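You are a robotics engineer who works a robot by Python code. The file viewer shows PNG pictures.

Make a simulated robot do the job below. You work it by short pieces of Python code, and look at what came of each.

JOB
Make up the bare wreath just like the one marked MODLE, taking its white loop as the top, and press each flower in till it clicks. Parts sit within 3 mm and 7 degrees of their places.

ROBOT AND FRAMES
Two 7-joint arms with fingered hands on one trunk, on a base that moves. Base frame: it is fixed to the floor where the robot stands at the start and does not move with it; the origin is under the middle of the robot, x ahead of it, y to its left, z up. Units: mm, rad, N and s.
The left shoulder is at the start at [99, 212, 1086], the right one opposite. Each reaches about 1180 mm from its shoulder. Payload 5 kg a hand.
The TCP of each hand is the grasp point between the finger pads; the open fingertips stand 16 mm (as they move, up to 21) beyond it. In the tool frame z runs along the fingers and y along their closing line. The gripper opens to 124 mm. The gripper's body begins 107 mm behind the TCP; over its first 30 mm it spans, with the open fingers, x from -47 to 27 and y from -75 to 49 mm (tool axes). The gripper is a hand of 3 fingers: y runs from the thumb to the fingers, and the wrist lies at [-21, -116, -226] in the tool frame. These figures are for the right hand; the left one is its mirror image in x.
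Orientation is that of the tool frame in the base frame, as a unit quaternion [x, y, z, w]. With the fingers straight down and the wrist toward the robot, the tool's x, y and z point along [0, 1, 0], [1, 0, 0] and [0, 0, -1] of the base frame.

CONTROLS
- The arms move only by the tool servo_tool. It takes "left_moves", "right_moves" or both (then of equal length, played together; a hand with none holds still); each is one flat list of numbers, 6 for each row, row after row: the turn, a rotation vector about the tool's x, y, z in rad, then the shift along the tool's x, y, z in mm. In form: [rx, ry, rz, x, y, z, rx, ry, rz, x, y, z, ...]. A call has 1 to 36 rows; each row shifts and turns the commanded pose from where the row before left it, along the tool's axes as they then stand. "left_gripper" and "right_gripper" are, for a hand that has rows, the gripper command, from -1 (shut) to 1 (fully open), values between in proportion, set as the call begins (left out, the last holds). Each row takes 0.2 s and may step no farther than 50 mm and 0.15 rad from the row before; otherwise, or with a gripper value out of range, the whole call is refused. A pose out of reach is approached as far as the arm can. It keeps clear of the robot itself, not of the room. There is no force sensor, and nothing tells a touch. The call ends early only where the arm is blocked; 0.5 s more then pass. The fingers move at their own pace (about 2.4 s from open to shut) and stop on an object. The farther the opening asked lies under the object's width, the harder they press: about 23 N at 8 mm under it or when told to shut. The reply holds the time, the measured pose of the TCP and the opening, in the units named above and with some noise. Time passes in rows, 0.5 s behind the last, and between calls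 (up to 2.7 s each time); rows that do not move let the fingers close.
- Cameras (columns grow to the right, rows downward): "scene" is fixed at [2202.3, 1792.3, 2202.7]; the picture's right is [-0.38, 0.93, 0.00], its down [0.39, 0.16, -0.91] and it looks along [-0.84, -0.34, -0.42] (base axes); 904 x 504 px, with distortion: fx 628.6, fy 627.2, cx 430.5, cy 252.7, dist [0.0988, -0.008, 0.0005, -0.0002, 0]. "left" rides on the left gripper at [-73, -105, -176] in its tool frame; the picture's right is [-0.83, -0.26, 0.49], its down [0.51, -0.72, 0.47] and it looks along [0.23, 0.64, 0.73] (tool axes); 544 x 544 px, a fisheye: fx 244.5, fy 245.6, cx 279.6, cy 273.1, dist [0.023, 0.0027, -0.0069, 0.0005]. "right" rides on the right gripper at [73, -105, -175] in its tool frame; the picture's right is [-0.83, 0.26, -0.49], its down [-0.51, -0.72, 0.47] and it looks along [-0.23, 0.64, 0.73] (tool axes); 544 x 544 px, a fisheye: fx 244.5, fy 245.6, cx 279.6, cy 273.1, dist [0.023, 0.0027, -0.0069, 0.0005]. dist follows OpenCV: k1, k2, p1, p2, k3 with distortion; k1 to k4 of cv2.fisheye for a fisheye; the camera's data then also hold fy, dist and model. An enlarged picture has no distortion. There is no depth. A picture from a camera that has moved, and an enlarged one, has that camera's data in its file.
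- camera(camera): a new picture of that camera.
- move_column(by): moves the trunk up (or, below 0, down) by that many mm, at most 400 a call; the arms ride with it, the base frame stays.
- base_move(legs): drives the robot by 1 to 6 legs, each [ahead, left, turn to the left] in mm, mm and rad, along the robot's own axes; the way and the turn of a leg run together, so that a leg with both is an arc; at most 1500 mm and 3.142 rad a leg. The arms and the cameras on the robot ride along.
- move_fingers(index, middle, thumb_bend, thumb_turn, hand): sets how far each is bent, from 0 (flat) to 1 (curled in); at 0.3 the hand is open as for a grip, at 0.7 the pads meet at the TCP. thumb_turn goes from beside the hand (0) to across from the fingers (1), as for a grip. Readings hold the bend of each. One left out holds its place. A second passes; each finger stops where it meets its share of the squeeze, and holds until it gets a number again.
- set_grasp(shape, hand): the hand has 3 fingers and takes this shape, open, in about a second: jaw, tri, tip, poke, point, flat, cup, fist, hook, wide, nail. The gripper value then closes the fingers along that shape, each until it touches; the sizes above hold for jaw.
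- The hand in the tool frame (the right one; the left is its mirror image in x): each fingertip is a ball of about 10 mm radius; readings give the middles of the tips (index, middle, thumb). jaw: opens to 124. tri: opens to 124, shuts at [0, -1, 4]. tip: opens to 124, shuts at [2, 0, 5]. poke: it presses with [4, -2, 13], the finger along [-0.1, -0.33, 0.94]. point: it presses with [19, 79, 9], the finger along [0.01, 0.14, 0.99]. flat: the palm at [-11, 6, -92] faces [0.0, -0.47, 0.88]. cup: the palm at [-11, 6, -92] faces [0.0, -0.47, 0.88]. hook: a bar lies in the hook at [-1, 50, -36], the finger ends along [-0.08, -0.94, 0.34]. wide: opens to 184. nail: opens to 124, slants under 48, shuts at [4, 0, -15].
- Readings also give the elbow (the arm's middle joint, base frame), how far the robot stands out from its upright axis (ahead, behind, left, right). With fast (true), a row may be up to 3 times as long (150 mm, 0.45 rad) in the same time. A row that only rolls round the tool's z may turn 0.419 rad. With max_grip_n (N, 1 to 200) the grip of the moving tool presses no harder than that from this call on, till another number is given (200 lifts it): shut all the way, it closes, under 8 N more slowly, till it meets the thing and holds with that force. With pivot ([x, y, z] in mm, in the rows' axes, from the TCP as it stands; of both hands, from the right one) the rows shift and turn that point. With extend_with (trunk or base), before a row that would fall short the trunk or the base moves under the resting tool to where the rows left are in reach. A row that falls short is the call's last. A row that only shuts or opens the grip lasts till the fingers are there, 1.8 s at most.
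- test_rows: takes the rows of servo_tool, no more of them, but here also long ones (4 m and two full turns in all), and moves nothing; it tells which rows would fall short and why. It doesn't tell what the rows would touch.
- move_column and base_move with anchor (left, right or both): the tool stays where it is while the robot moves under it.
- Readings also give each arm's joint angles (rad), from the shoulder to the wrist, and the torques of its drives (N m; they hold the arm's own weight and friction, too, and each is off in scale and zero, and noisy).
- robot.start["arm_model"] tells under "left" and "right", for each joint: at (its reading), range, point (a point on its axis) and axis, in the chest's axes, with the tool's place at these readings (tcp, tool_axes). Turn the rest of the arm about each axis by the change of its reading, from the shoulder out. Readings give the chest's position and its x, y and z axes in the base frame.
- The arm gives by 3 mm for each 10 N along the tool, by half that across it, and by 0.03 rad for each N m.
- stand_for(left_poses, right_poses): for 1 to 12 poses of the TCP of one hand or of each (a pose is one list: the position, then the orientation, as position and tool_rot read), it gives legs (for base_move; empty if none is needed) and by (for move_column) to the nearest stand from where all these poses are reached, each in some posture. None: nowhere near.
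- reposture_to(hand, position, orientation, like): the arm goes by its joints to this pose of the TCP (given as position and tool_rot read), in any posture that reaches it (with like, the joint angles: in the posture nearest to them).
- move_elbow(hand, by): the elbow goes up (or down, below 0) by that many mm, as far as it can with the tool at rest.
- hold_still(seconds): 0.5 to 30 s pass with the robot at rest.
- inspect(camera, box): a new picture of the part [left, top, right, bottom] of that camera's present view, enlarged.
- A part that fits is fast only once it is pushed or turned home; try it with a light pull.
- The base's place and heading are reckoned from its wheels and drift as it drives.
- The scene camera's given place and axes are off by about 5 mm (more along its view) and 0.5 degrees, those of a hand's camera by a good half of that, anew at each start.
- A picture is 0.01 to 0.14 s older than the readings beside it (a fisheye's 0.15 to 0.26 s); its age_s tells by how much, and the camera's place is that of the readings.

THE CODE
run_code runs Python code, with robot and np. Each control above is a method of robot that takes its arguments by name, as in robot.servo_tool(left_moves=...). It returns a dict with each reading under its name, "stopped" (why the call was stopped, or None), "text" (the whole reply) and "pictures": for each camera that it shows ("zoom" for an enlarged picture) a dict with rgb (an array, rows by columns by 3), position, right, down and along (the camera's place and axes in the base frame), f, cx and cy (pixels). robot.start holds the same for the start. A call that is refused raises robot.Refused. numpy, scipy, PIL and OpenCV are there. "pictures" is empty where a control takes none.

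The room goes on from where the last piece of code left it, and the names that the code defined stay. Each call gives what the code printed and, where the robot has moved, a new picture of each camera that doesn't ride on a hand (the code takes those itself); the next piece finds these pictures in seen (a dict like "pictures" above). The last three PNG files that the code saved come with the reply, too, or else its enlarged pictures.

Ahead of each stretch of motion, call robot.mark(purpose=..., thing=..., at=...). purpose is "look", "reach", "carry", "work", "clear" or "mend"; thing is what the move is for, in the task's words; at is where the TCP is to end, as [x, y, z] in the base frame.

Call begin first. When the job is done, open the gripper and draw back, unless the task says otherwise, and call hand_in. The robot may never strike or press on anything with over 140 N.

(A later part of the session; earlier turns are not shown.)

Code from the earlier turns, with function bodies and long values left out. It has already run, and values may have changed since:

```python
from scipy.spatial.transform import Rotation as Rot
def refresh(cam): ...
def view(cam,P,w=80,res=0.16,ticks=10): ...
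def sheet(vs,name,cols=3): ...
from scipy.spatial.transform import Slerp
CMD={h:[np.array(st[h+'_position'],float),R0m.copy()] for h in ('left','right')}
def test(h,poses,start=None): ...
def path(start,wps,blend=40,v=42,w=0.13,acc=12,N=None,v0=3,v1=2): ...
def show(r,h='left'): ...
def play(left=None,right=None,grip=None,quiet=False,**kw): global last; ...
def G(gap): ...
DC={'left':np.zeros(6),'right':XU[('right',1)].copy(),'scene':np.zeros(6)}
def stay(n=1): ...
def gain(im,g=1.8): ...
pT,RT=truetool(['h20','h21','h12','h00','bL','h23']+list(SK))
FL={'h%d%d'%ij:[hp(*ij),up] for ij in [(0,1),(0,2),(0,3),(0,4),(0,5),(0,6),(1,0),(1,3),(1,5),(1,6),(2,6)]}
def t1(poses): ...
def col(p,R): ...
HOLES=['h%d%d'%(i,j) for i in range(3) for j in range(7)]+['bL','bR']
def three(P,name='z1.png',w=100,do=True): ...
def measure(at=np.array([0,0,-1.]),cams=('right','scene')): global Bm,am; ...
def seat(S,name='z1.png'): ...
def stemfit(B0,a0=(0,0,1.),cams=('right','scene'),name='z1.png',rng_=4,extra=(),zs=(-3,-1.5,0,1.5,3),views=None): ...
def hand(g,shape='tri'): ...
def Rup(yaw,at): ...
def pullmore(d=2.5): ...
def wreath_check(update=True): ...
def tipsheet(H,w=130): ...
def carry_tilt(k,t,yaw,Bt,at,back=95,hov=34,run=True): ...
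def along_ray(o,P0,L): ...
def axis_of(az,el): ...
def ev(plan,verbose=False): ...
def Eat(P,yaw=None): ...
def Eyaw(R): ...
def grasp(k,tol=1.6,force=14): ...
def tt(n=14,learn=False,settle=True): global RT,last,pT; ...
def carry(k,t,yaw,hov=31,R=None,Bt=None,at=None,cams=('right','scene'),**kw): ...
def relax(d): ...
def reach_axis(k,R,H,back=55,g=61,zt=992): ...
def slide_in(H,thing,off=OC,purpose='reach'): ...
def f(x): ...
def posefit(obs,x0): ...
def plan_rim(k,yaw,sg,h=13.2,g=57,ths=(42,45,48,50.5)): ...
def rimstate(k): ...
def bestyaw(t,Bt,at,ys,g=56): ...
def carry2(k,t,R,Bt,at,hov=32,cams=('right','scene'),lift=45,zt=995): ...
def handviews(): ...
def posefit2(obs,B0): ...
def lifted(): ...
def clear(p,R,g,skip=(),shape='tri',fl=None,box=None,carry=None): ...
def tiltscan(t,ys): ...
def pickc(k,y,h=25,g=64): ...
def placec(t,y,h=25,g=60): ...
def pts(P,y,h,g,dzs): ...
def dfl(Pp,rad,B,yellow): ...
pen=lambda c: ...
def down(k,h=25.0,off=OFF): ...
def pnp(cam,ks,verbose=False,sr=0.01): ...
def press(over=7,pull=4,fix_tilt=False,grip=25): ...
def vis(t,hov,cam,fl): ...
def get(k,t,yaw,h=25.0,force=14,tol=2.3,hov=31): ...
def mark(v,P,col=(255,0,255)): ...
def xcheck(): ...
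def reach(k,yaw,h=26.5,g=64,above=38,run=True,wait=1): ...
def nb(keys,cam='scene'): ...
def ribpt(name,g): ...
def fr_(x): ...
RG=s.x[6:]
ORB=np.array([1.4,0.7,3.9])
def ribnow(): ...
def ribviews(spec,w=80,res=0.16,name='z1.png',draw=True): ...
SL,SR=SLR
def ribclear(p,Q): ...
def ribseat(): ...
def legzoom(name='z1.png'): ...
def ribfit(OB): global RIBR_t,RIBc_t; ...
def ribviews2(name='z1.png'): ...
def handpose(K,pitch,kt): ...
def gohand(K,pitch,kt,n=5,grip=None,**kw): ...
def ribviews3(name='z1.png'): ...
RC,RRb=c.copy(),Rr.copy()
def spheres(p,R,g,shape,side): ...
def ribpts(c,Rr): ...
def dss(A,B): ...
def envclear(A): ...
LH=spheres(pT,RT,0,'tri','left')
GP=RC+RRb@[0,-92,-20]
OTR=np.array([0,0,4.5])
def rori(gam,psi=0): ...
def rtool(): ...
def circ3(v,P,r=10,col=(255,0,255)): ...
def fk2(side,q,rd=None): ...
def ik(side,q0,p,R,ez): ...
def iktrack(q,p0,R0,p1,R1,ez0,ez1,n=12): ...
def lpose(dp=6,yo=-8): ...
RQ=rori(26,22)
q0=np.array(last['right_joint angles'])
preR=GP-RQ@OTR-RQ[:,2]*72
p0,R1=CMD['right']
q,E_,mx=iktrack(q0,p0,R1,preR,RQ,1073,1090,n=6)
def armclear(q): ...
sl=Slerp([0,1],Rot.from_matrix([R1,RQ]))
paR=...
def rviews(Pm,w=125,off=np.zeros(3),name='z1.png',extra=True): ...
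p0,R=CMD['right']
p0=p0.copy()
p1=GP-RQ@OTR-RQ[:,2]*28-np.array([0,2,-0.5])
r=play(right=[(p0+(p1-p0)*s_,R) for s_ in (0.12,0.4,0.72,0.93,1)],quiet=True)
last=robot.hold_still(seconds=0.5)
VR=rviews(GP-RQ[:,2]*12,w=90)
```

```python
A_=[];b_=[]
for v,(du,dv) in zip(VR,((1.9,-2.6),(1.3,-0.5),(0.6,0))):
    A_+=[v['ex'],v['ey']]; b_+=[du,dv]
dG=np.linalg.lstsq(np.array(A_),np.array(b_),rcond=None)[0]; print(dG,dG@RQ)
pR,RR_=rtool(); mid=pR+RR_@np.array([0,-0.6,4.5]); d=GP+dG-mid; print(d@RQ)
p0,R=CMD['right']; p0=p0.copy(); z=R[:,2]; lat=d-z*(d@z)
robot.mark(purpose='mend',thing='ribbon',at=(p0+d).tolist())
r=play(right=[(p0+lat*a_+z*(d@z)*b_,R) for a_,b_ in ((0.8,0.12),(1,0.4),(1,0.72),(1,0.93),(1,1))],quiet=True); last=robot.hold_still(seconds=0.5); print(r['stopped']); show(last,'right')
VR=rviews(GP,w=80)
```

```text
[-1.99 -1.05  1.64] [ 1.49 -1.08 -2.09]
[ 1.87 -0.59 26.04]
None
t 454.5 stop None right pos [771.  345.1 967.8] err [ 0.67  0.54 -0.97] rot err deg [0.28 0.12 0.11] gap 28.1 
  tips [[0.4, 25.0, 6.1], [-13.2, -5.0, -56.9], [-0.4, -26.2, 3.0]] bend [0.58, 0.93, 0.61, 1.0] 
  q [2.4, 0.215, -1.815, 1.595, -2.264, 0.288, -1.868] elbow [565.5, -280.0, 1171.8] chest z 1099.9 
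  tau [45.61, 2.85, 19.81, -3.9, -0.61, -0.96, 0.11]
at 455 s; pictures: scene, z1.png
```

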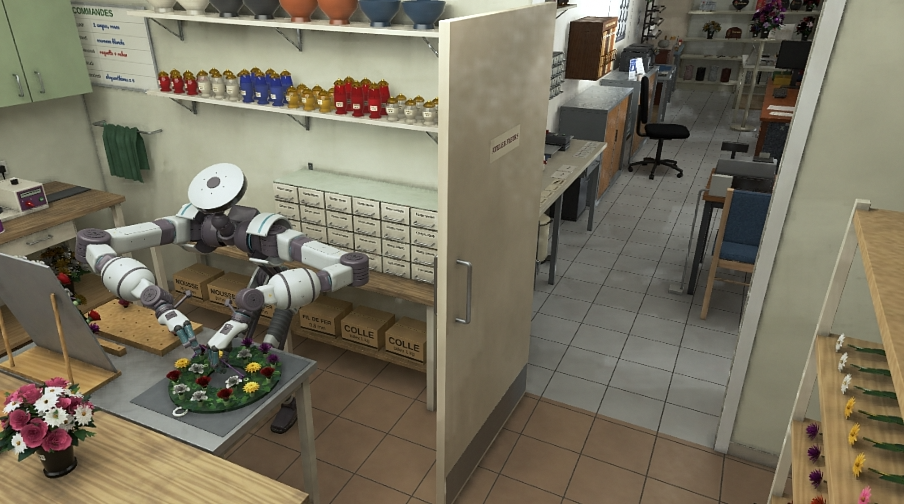

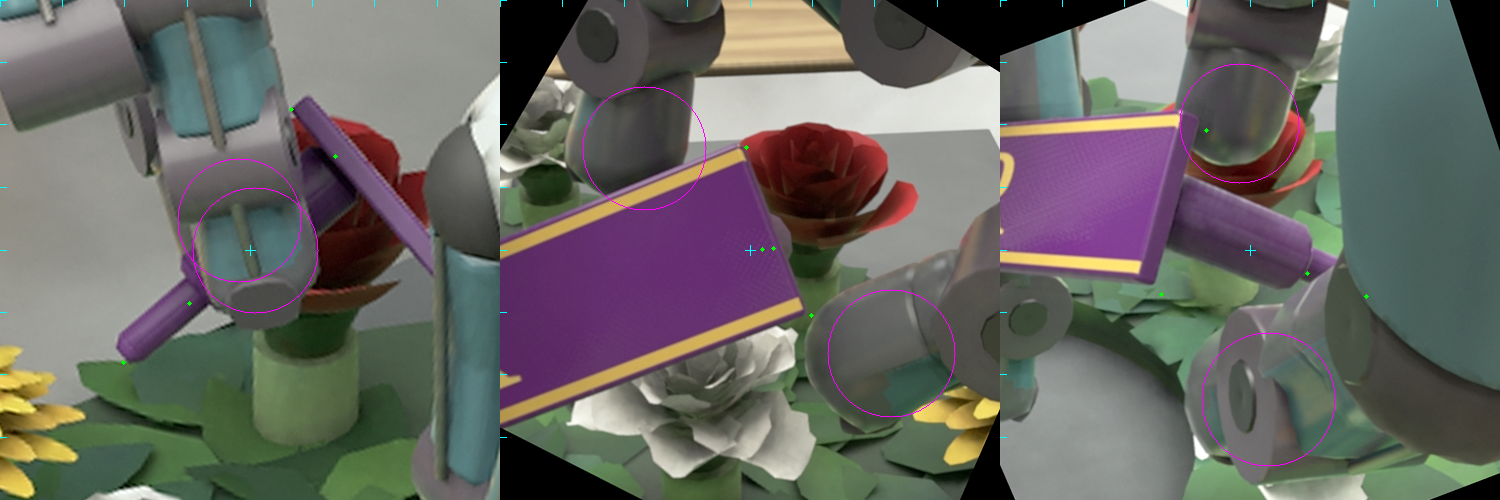

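```python
p0,R=CMD['right']; p1=p0+R[:,2]*1.2
robot.mark(purpose='mend',thing='ribbon',at=p1.tolist())
r=play(right=[(p1,R)]*3,right_gripper=-1,max_grip_n=6,quiet=True); last=robot.hold_still(seconds=0.5); print(r['stopped']); show(last,'right'); show(last)
VR=rviews(GP,w=80)
```

```text
None
t 456.1 stop None right pos [771.  346.2 968. ] err [0.58 0.97 0.22] rot err deg [0.27 0.15 0.01] gap 3.0 
  tips [[4.1, 10.7, 5.8], [-13.3, -3.6, -63.7], [-0.8, -15.7, 3.9]] bend [0.66, 0.97, 0.67, 1.0] 
  q [2.396, 0.213, -1.812, 1.593, -2.267, 0.291, -1.866] elbow [563.8, -276.4, 1169.3] chest z 1099.9 
  tau [45.23, 2.87, 20.51, -3.15, -0.64, -0.98, 0.07]
t 456.1 stop None left pos [761.6 428.7 907.9] err [ 0.07 -3.09  1.02] rot err deg [ 0.05  0.03 -0.17] gap 0.2 
  tips [[-12.1, 5.7, 4.8], [12.9, 2.9, 2.6], [-0.8, -5.1, 1.8]] bend [0.7, 0.72, 0.72, 1.0] 
  q [2.227, 1.372, -1.539, 1.932, 1.213, -0.935, 0.592] elbow [229.3, 673.8, 1090.5] chest z 1099.9 
  tau [29.52, -2.5, 17.87, 2.26, -1.09, 1.62, 0.18]
at 456 s; pictures: scene, z1.png
```

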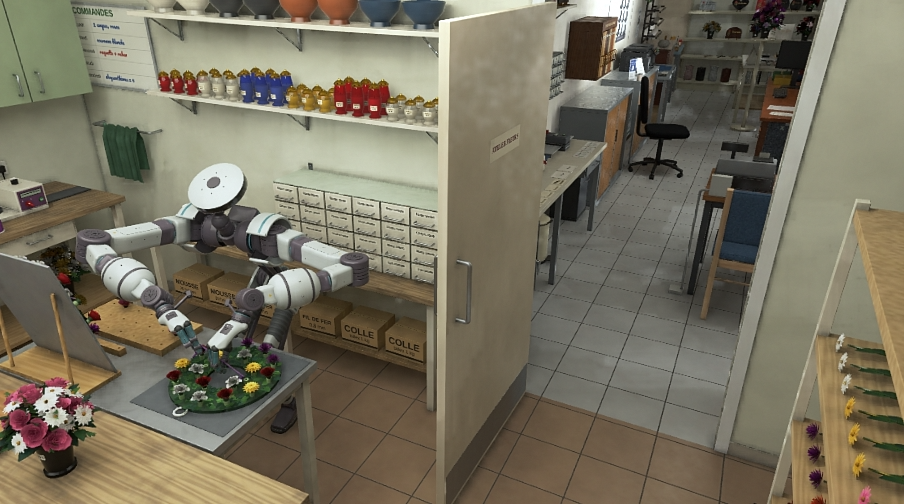

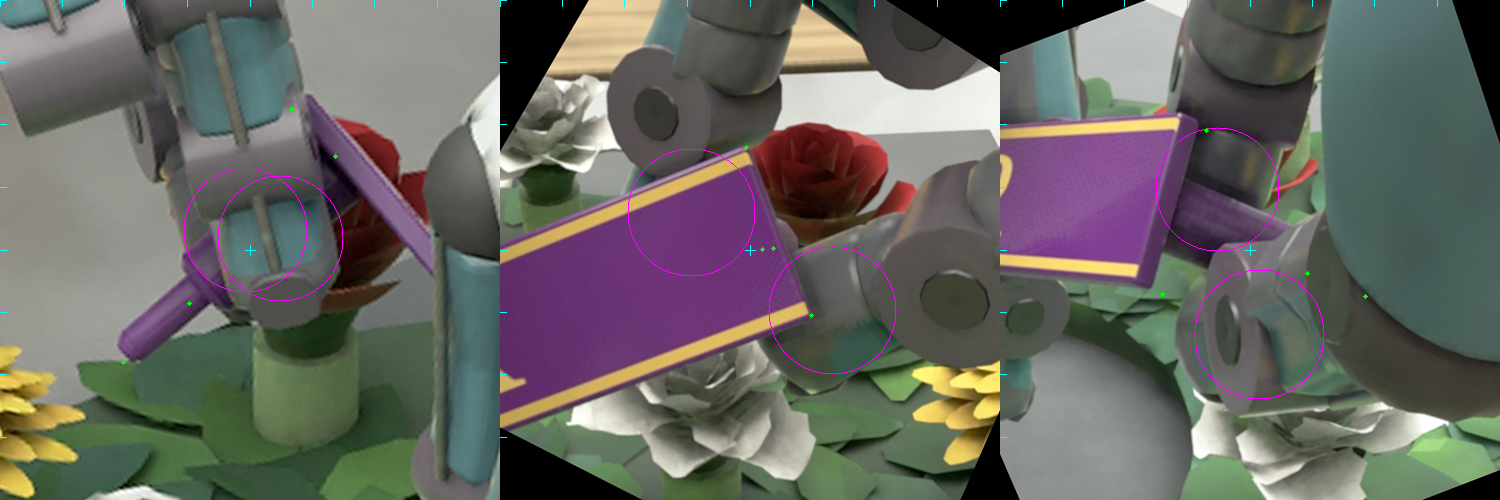

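```python
tt(settle=False)
RIBc_t=(RC-pT)@RT; RIBR_t=RT.T@RRb
VL=[view('scene',SL+[10,-15,12],80,0.16),view('left',SL+[0,-5,15],80,0.16),view('right',SL+[0,-5,15],80,0.16)]
for v in VL:
    v['im']=gain(v['im'],1.3)
    for n in ('nl','fl','legL','tipL'): mark(v,RC+RRb@ribpt(n,RG),(0,255,0))
sheet(VL,'z1.png',3)
pR,RR_=rtool(); RH=spheres(pR+[0,2,0],RR_,8,'tip','right')
pG,RG2=lpose(4,-6); p0,R0_=pT.copy(),RT.copy(); sl=Slerp([0,1],Rot.from_matrix([R0_,RG2]))
# interpolate the plate's place in the hand
K0=(RC+RRb@[0,-6,-1.6]-p0)@R0_; Kw=RC+RRb@[0,-6,-1.6]
for g in (20,44):
  for s_ in (0,0.2,0.4,0.6,0.8,1):
    Q=sl(s_).as_matrix(); p=Kw-Q@(K0+(ORB-K0)*s_); A=spheres(p,Q,g,'tri','left'); print(g,s_,'env',envclear(A),'rib',dss(A,ribpts(RC,RRb))[:2],'right hand',dss(A,RH))
```

```text
pnp left 1 pts, median/max err 0.00 0.00 bad: [] d [ 0.91 -0.51  1.29] [0.12 1.69 4.01]
 true [762.57 429.15 906.11] true-read [ 1.   -1.   -1.08] true-cmd [ 1.05 -2.64 -0.76] rot true-cmd deg [ 0.    0.26 -0.43]
20 0 env (17.4, 'i0') rib (12.8, 16) right hand (24.4, 6, 2)
20 0.2 env (17.0, 'i0') rib (9.3, 16) right hand (30.7, 5, 2)
20 0.4 env (23.4, 'i0') rib (7.3, 16) right hand (35.0, 4, 2)
20 0.6 env (26.7, 'i180') rib (4.2, 15) right hand (40.5, 3, 2)
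20 0.8 env (21.9, 'i180') rib (0.1, 14) right hand (43.2, 2, 2)
20 1 env (14.5, 'i180') rib (-3.6, 7) right hand (45.8, 0, 1)
44 0 env (5.5, 'i0') rib (22.3, 5) right hand (24.4, 6, 2)
44 0.2 env (7.6, 'i0') rib (21.1, 16) right hand (30.8, 5, 2)
44 0.4 env (16.4, 'i0') rib (18.6, 15) right hand (35.4, 4, 2)
44 0.6 env (19.4, 'i180') rib (14.7, 14) right hand (41.0, 3, 2)
44 0.8 env (16.3, 'i180') rib (10.5, 7) right hand (43.5, 0, 1)
44 1 env (10.9, 'i180') rib (8.2, 7) right hand (45.7, 0, 1)
at 456 s; pictures: z1.png
```

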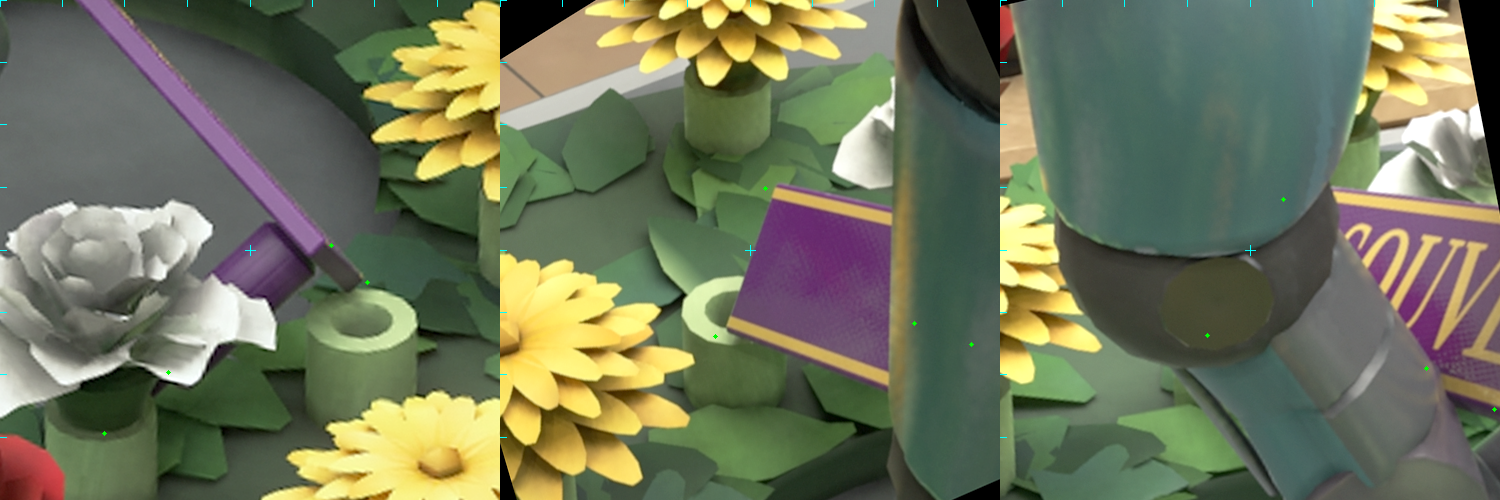

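```python
robot.mark(purpose='mend',thing='ribbon',at=pG.tolist())
r=play(stay(2),grip=G(41)); last=robot.hold_still(seconds=0.5); print(last['left_finger_gap'],last['right_finger_gap'])
tt(settle=False); refresh('right'); refresh('scene')
def allviews(name='z1.png'):
    c,Rr=RC,RRb; vs=[]
    for cam,y,w in (('scene',88,80),('scene',-88,80),('left',-88,80),('left',88,80),('right',-88,80),('right',0,120)):
        v=view(cam,c+Rr@[0,y,-15],w,w/500); v['im']=gain(v['im'],1.3)
        for n in ('nl','fl','nr','fr','legL','legR','tipL','tipR'): mark(v,c+Rr@ribpt(n,RG),(0,255,0))
        vs.append(v)
    sheet(vs,name,3); return vs
VR=allviews()
```

```text
t 457.5 stop None left pos [761.7 428.8 908.1] err [ 0.17 -2.99  1.22] rot err deg [ 0.05  0.03 -0.17] gap 39.9 
  tips [[-12.9, 29.8, 4.6], [12.0, 30.6, 5.6], [0.3, -31.9, 3.5]] bend [0.57, 0.57, 0.57, 1.0] 
  q [2.229, 1.372, -1.539, 1.932, 1.215, -0.935, 0.592] elbow [229.1, 676.7, 1091.7] chest z 1099.9 
  tau [29.57, -2.89, 18.61, 2.65, -0.92, 1.4, 0.16]
39.9 5.0
 pnp left 1 pts, median/max err 0.00 0.00 bad: [] d [ 0.89 -0.51  1.3 ] [0.13 1.67 4.01]
 true [762.64 429.2  906.26] true-read [ 1.01 -0.98 -1.08] true-cmd [ 1.11 -2.59 -0.62] rot true-cmd deg [-0.01  0.28 -0.43]
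at 458 s; pictures: scene, z1.png
```

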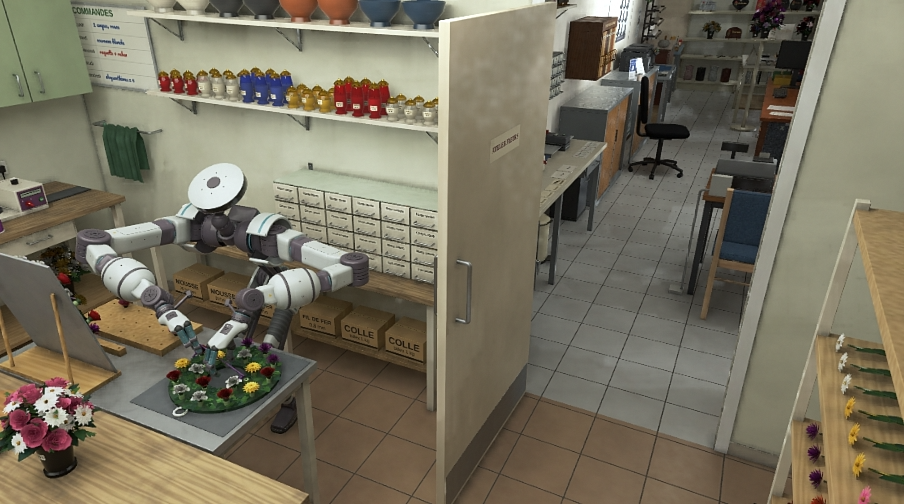

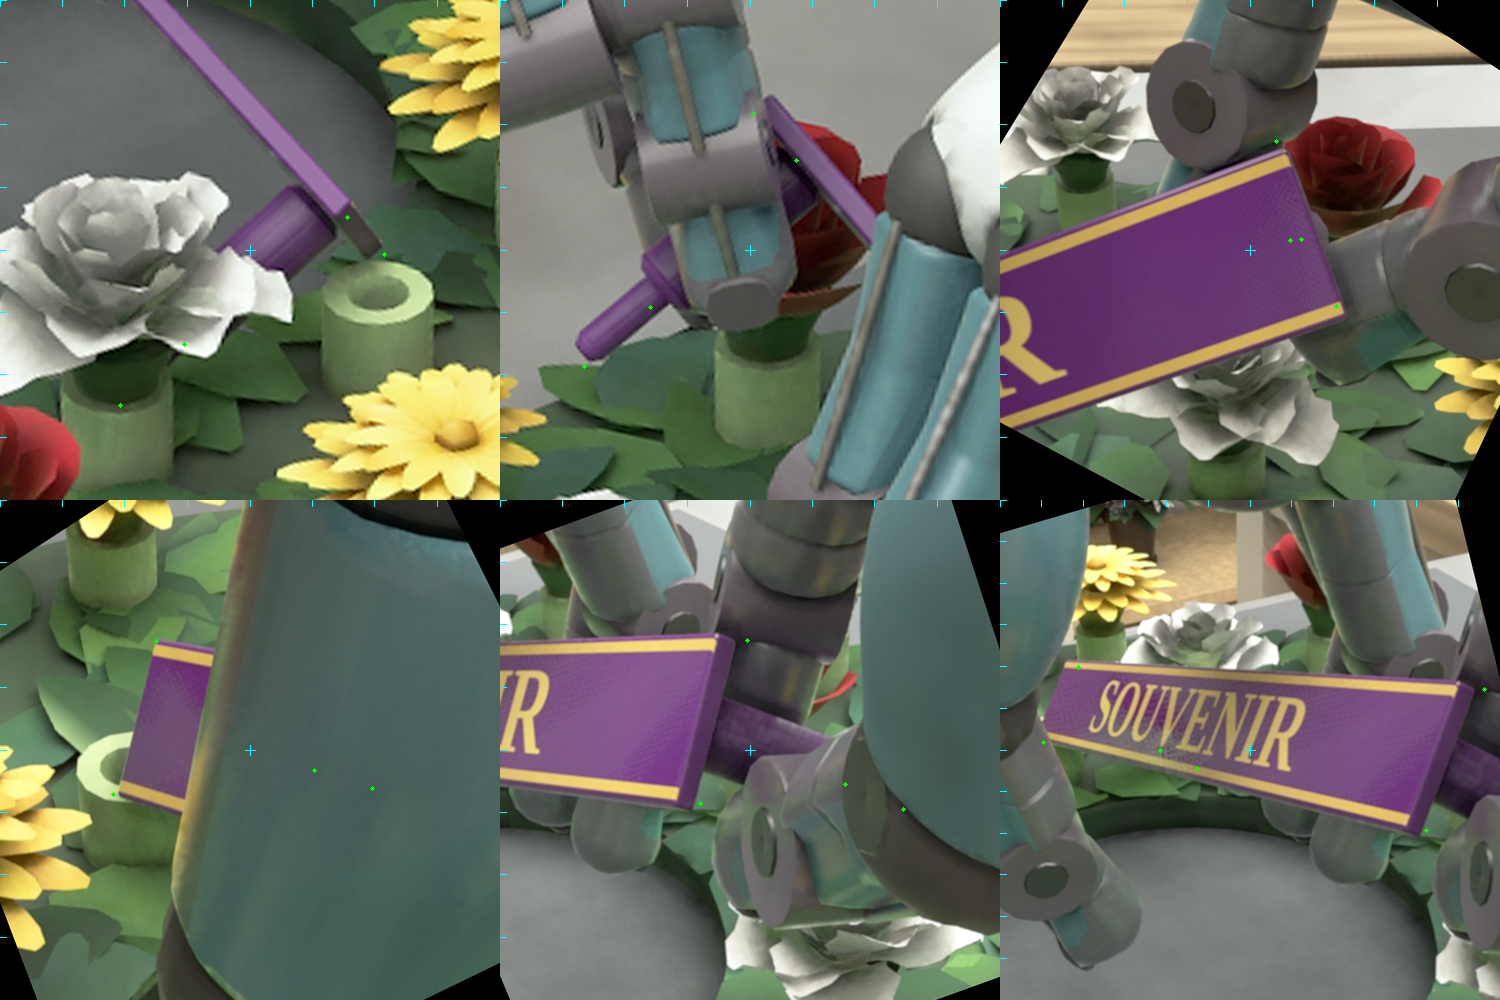

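```python
RIBc_t=(RC-pT)@RT; RIBR_t=RT.T@RRb
RC,RRb=ribfit([(VR[0],(351,202),'fl'),(VR[0],(384,243),'nl'),(VR[1],(272,96),'fr'),(VR[1],(92,345),'tipR'),(VR[1],(158,291),'legR'),(VR[2],(289,150),'fr'),(VR[2],(344,314),'nr'),(VR[3],(156,141),'fl'),(VR[3],(117,297),'nl')])
ex_,ey_,n_=RRb.T
pG,RG2=lpose(2,-4); p0,R0_=pT.copy(),RT.copy(); sl=Slerp([0,1],Rot.from_matrix([R0_,RG2])); Kw=RC+RRb@[0,-4,-1.6]; K0=(Kw-p0)@R0_
ss=[0.03,0.1,0.21,0.34,0.47,0.6,0.73,0.85,0.94,0.99,1]; pa=[]; Ecur=pT-CMD['left'][0]; dRc=CMD['left'][1]@RT.T
for s_ in ss:
    Q=sl(s_).as_matrix(); p=Kw-Q@(K0+(ORB-[0,0,1.5]-K0)*s_**1.3); A=spheres(p,Q,41,'tri','left'); print(s_,'env',envclear(A),'rib',dss(A,ribpts(RC,RRb))[:2],'right hand',dss(A,RH)[0]); pa.append((p-Ecur,dRc@Q))
print(t1(pa))
q=np.array(last['left_joint angles'])
for ez in (1030,1090,1150):
    q_=q.copy()
    for p,Q in pa: q_,E_,e_=ik('left',q_,p,Q,ez)
    print(ez,q_.round(2),E_.round(0),fk2('left',q_)[2][5].round(0),e_)
```

```text
shift [-2.43 -0.92  0.96] turn deg [-0.11 -2.43  0.2 ] res [0.41 0.59 0.75 0.05 0.52 0.4  0.74 0.6  0.63]
in tool [  9.19   1.42 -34.16] [-46.55 -18.21 -12.02]
tipL-socket [ 36.06 -23.74 -11.22] tipR-socket [ 40.2  -10.47  58.66]
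ribbon turn vs seated, in seated axes (x roll-along, y, z) deg [-20.18 -53.56  11.38] centre-seated [ 1.29 -3.39 16.32]
0.03 env (6.5, 'i0') rib (20.6, 16) right hand 25.5
0.1 env (5.9, 'i0') rib (19.8, 16) right hand 28.1
0.21 env (7.7, 'i0') rib (18.5, 16) right hand 30.9
0.34 env (13.8, 'i0') rib (17.1, 16) right hand 34.4
0.47 env (19.0, 'i0') rib (16.1, 16) right hand 36.5
0.6 env (17.0, 'i180') rib (14.5, 15) right hand 40.7
0.73 env (13.7, 'i180') rib (12.1, 14) right hand 42.7
0.85 env (10.2, 'i180') rib (9.6, 7) right hand 43.8
0.94 env (7.4, 'i180') rib (7.5, 0) right hand 45.1
0.99 env (5.8, 'i180') rib (6.9, 0) right hand 46.2
1 env (5.5, 'i180') rib (6.9, 0) right hand 46.4
every row is in reach
1030 [ 0.33  1.46  0.12  2.12 -0.38 -0.46  2.17] [ 118.  687. 1030.] [513. 493. 977.] 1.0231815394945443e-12
1090 [ 3.88  1.55 -3.52  2.12 -0.55 -0.53  2.45] [ 132.  690. 1090.] [513. 493. 977.] 1.2505552149377763e-11
1150 [ 3.51  1.41 -3.25  2.12 -0.67 -0.62  2.67] [ 152.  684. 1150.] [513. 493. 977.] 6.821210263296962e-13
at 458 s; pictures: scene
```

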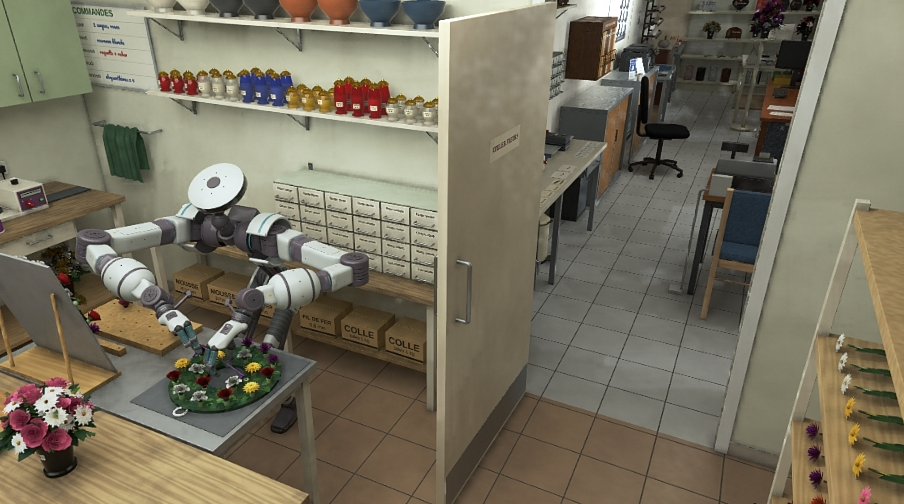

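```python
robot.mark(purpose='mend',thing='ribbon',at=pa[-1][0].tolist())
r=play(pa+[pa[-1]]); tt(); refresh('right'); refresh('scene'); print(last['right_finger_gap'])
T=pT+(np.array(last['left_fingertips'])+[2,0.8,0])@RT.T; print('tips in ribbon frame',(T-RC-RRb@[0,0,-1.6])@RRb)
def gripviews(name='z1.png'):
    vs=[]; T=pT+(np.array(last['left_fingertips'])+[2,0.8,0])@RT.T
    for cam,y,z,w in (('scene',88,-15,80),('scene',-4,0,80),('scene',-88,-15,80),('left',-85,-5,80),('left',-4,0,80),('right',-20,0,100)):
        v=view(cam,RC+RRb@[0,y,z],w,w/500); v['im']=gain(v['im'],1.3)
        for n in ('nl','fl','nr','fr','legL','legR','tipL','tipR'): mark(v,RC+RRb@ribpt(n,RG),(0,255,0))
        for yy in np.arange(-60,61,10):
            for xx in(-12.7,12.7): mark(v,RC+RRb@[xx,yy,0],(0,255,0))
        for t_ in T: circ3(v,t_)
        vs.append(v)
    sheet(vs,name,3); return vs
VR=gripviews()
```

```text
t 460.8 stop None left pos [757.7 434.8 941.5] err [-0.53 -2.17 -1.3 ] rot err deg [-0.11 -0.11 -0.26] gap 39.9 
  tips [[-12.9, 29.8, 4.6], [12.0, 30.6, 5.6], [0.3, -31.9, 3.5]] bend [0.56, 0.57, 0.57, 1.0] 
  q [1.92, 1.58, -1.552, 2.126, -0.525, -0.518, 2.405] elbow [129.2, 688.9, 1079.7] chest z 1099.9 
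  tau [20.31, 6.16, 16.58, 4.98, -1.3, -0.54, 0.2]
 pnp left no points; last correction kept
 true [758.19 433.95 941.81] true-read [ 1.48 -0.91  0.33] true-cmd [-0.03 -3.03 -0.98] rot true-cmd deg [ 0.15  0.   -0.23]
4.6
tips in ribbon frame [[ 28.73 -16.68  -2.52]
 [ 29.54   8.22  -3.47]
 [-32.89  -3.39   0.43]]
at 461 s; pictures: scene, z1.png
```

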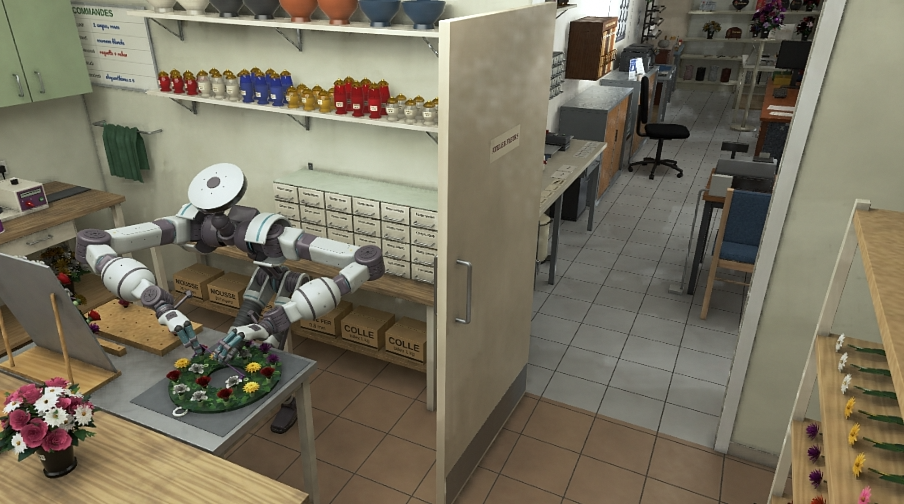

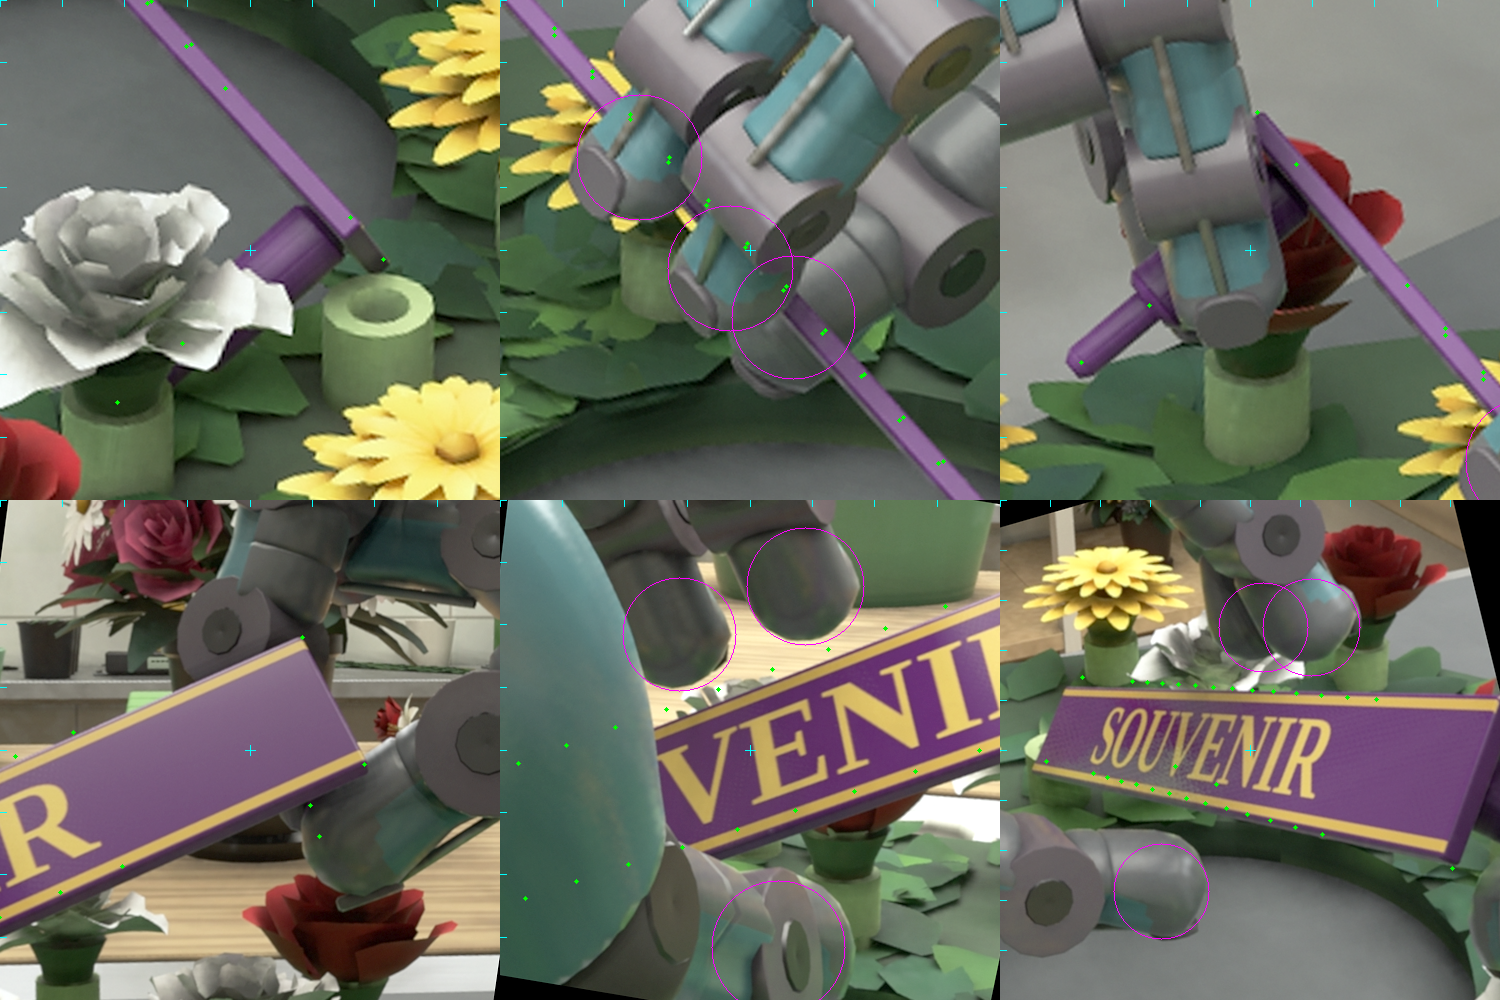

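```python
p0,R=CMD['left']; p1=p0+R@np.array([0,0,-2.6])
robot.mark(purpose='mend',thing='ribbon',at=p1.tolist())
r=play([(p1,R)]*3,grip=-1,max_grip_n=10); tt(); refresh('right'); refresh('scene'); print(last['left_finger_gap'],last['right_finger_gap'])
T=pT+(np.array(last['left_fingertips'])+[2,0.8,0])@RT.T; print('tips in ribbon frame',(T-RC-RRb@[0,0,-1.6])@RRb)
VR=gripviews()
```

```text
t 462.4 stop None left pos [755.5 436.7 945.3] err [-0.72 -1.03  1.04] rot err deg [-0.18 -0.08 -0.12] gap 21.9 
  tips [[-14.0, 18.9, 4.5], [12.1, 19.0, 6.1], [0.4, -24.6, 3.0]] bend [0.63, 0.64, 0.61, 1.0] 
  q [1.922, 1.585, -1.548, 2.128, -0.518, -0.517, 2.4] elbow [128.3, 690.7, 1083.3] chest z 1099.9 
  tau [18.72, 5.76, 16.0, 4.89, -1.35, -0.63, 0.21]
 pnp left no points; last correction kept
 true [756.25 434.93 945.7 ] true-read [ 1.48 -0.91  0.33] true-cmd [ 0.03 -2.8   1.43] rot true-cmd deg [ 0.13  0.03 -0.2 ]
19.3 4.6
tips in ribbon frame [[ 19.58 -17.56   0.42]
 [ 19.9    7.64   0.3 ]
 [-20.9   -4.03   4.66]]
at 463 s; pictures: scene, z1.png
```

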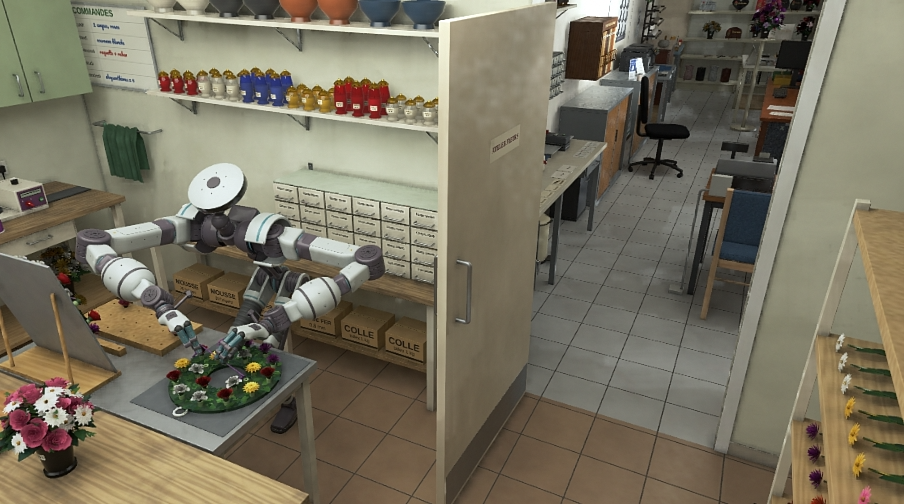

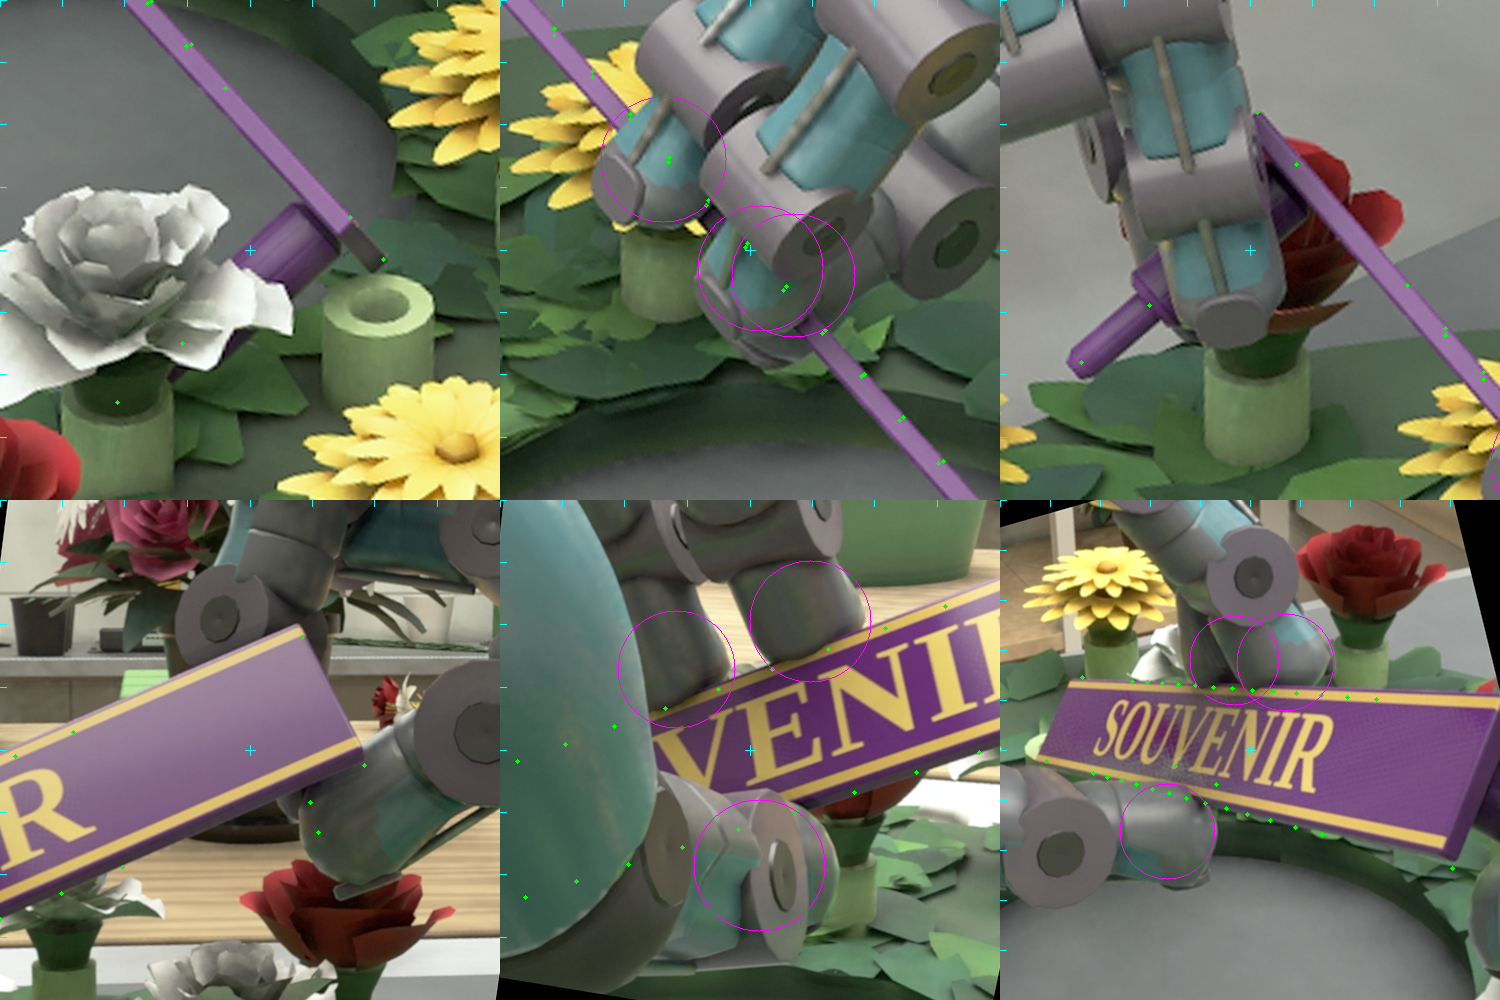

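```python
Kw=RC+RRb@[0,-4,-1.6]
V2=[view('right',Kw,60,0.08),view('scene',Kw,60,0.08)]
for v in V2: v['im']=gain(v['im'],1.4)
sheet(V2,'z1.png',2)
RIBc_t=(RC-pT)@RT; RIBR_t=RT.T@RRb
c2,R2b=ribfit([(VR[0],(346,221),'fl'),(VR[0],(382,262),'nl'),(VR[2],(261,115),'fr'),(VR[2],(82,361),'tipR'),(VR[2],(150,305),'legR'),(VR[3],(301,124),'fr'),(VR[3],(361,252),'nr')])
print(V2[0]['ex']@RRb,V2[0]['ey']@RRb,V2[1]['ex']@RRb,V2[1]['ey']@RRb)
```

```text
shift [0.48 0.3  0.37] turn deg [-0.46  1.63 -0.61] res [0.23 0.23 1.18 0.27 0.5  1.18 0.54]
in tool [6.61 0.52 5.43] [ 0.01 -0.52 -0.55]
tipL-socket [ 35.53 -24.4  -12.67] tipR-socket [ 39.89 -10.41  58.98]
ribbon turn vs seated, in seated axes (x roll-along, y, z) deg [-20.82 -51.84  11.37] centre-seated [ 1.73 -3.05 16.69]
[ 0.39 -0.41 -0.82] [-0.92 -0.07 -0.39] [-0.23  0.62  0.75] [-0.3   0.69 -0.66]
at 463 s; pictures: z1.png
```

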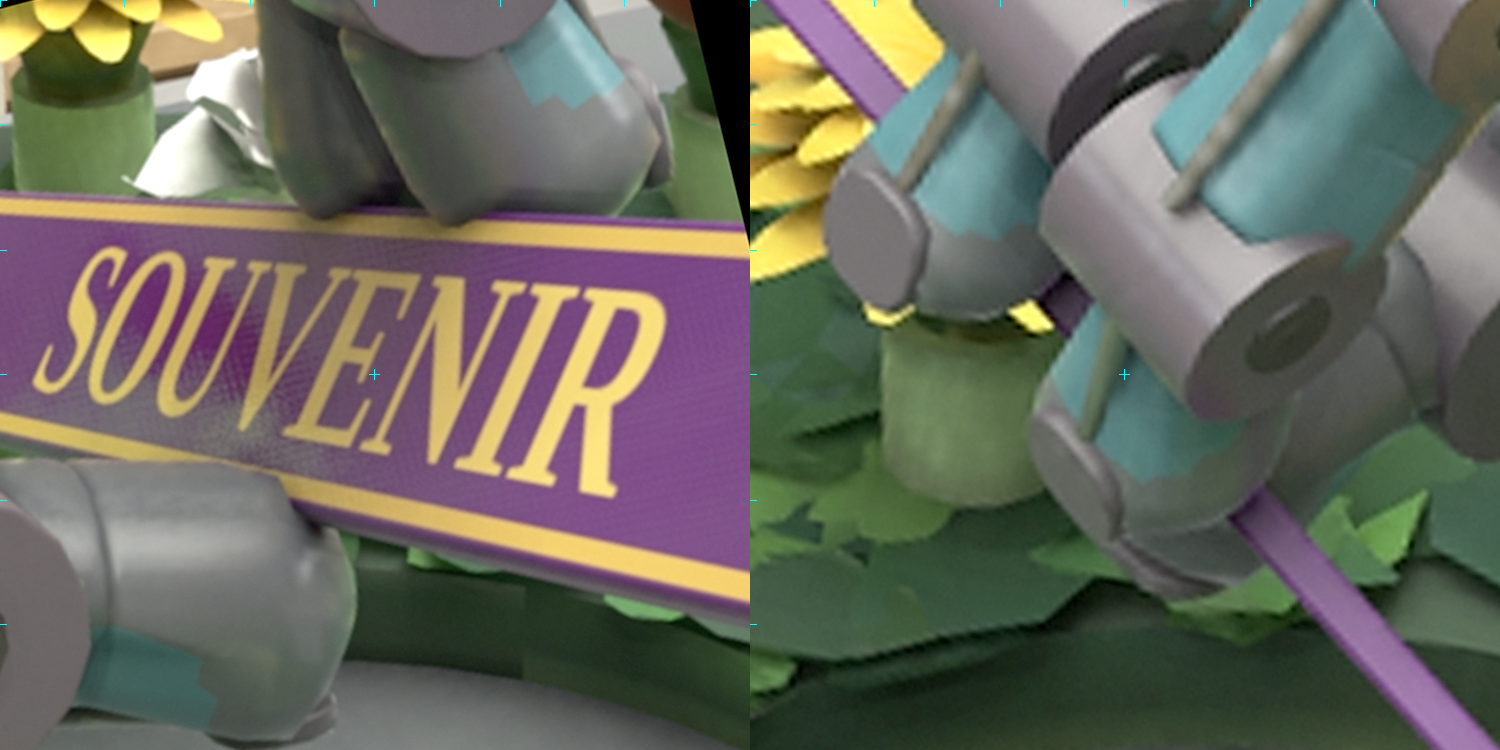

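```python
RC,RRb=c2,R2b; ex_,ey_,n_=RRb.T
p0,R=CMD['right']; p0=p0.copy(); zt_=R[:,2]
pend=np.array([740,190,1085.])
paR=path(CMD['right'],[(p0-zt_*85,R),(pend,R)],blend=[(40,50)],acc=10)
LH=spheres(pT,RT,20,'tri','left')
print([(envclear(spheres(p,Q,32,'tip','right'))[0],dss(spheres(p,Q,32,'tip','right'),LH)[0],dss(spheres(p,Q,32,'tip','right'),ribpts(RC,RRb))[0]) for p,Q in paR]); print(test('right',paR)['text'][:40])
q0=np.array(last['right_joint angles'])
for ez in (1170,1250,1320):
    q,E_,mx=iktrack(q0,p0,R,pend,R,1170,ez,n=8); print(ez,q.round(2),E_.round(0),armclear(q))
```

```text
[(33.7, 50.1, 9.8), (45.9, 62.5, 13.0), (61.3, 81.8, 27.0), (83.6, 111.4, 55.3), (104.8, 145.9, 86.9), (122.1, 174.8, 113.4), (130.2, 197.5, 135.0), (129.3, 214.1, 151.3), (128.5, 224.8, 161.8), (128.3, 229.6, 166.6)]
every row is in reach
right fingertips a
1170 [ 2.39  0.56 -1.55  1.84 -1.78  0.49 -2.39] [ 516. -434. 1170.] (141.2, 'model')
1250 [ 2.61  0.54 -1.82  1.84 -1.74  0.3  -2.29] [ 496. -426. 1250.] (141.2, 'model')
1320 [ 2.79  0.47 -2.05  1.84 -1.77  0.11 -2.13] [ 473. -402. 1320.] (141.2, 'model')
at 463 s; pictures: scene
```

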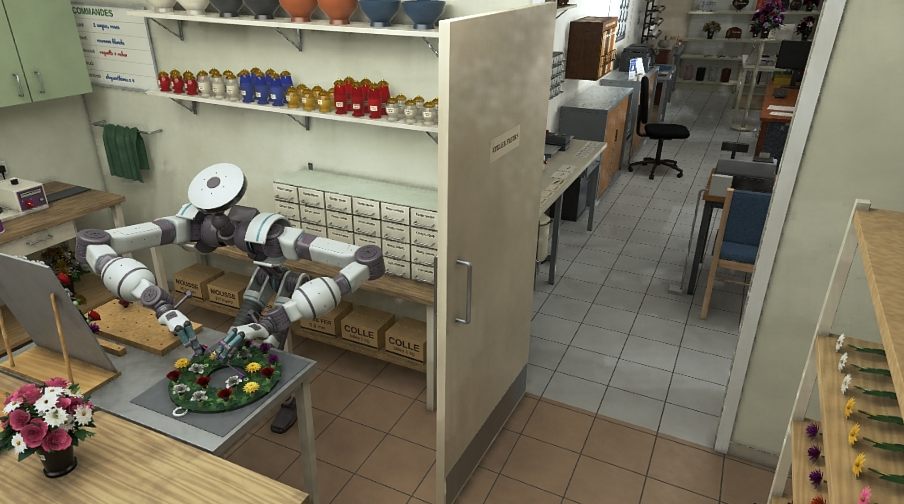

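```python
robot.mark(purpose='clear',thing='ribbon',at=pend.tolist())
r=play(right=[(p0,R)]*2+paR,right_gripper=G(36),quiet=True); last=robot.hold_still(seconds=0.5); print(r['stopped']); show(last,'right'); show(last)
tt(settle=False)
RF2=['i90','i-90']; DC['right']=np.zeros(6); pnp('right',RF2+[k_ for k_ in HOLES if k_ not in FL]); refresh('scene')
VR=gripviews()
```

```text
None
t 467.4 stop None right pos [ 739.   189.8 1085.2] err [-1.  -0.2  0.2] rot err deg [ 0.13  0.08 -0.02] gap 34.5 
  tips [[0.9, 28.2, 5.0], [-13.2, -3.5, -57.4], [-0.7, -29.2, 4.2]] bend [0.57, 0.93, 0.58, 1.0] 
  q [2.848, 0.45, -2.115, 1.845, -1.859, 0.058, -2.0] elbow [464.1, -390.9, 1335.8] chest z 1096.7 
  tau [39.49, -0.16, 16.38, -8.86, -0.19, -1.2, 0.06]
t 467.4 stop None left pos [755.8 436.7 944.8] err [-0.42 -1.03  0.54] rot err deg [-0.13  0.04 -0.03] gap 18.8 
  tips [[-13.1, 18.7, 5.9], [12.1, 19.0, 6.1], [-1.5, -23.1, 3.9]] bend [0.63, 0.64, 0.63, 1.0] 
  q [1.925, 1.587, -1.545, 2.131, -0.508, -0.515, 2.393] elbow [129.2, 691.1, 1078.7] chest z 1096.7 
  tau [20.74, 6.07, 16.23, 4.74, -1.04, -0.64, -0.22]
 pnp left no points; last correction kept
 true [756.47 434.87 945.35] true-read [ 1.48 -0.91  0.33] true-cmd [ 0.25 -2.87  1.09] rot true-cmd deg [ 0.18  0.02 -0.23]
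 pnp right 2 pts, median/max err 0.02 0.03 bad: [] d [0.41 0.79 1.27] [-0.76 -0.37 -1.79]
at 467 s; pictures: scene, z1.png
```

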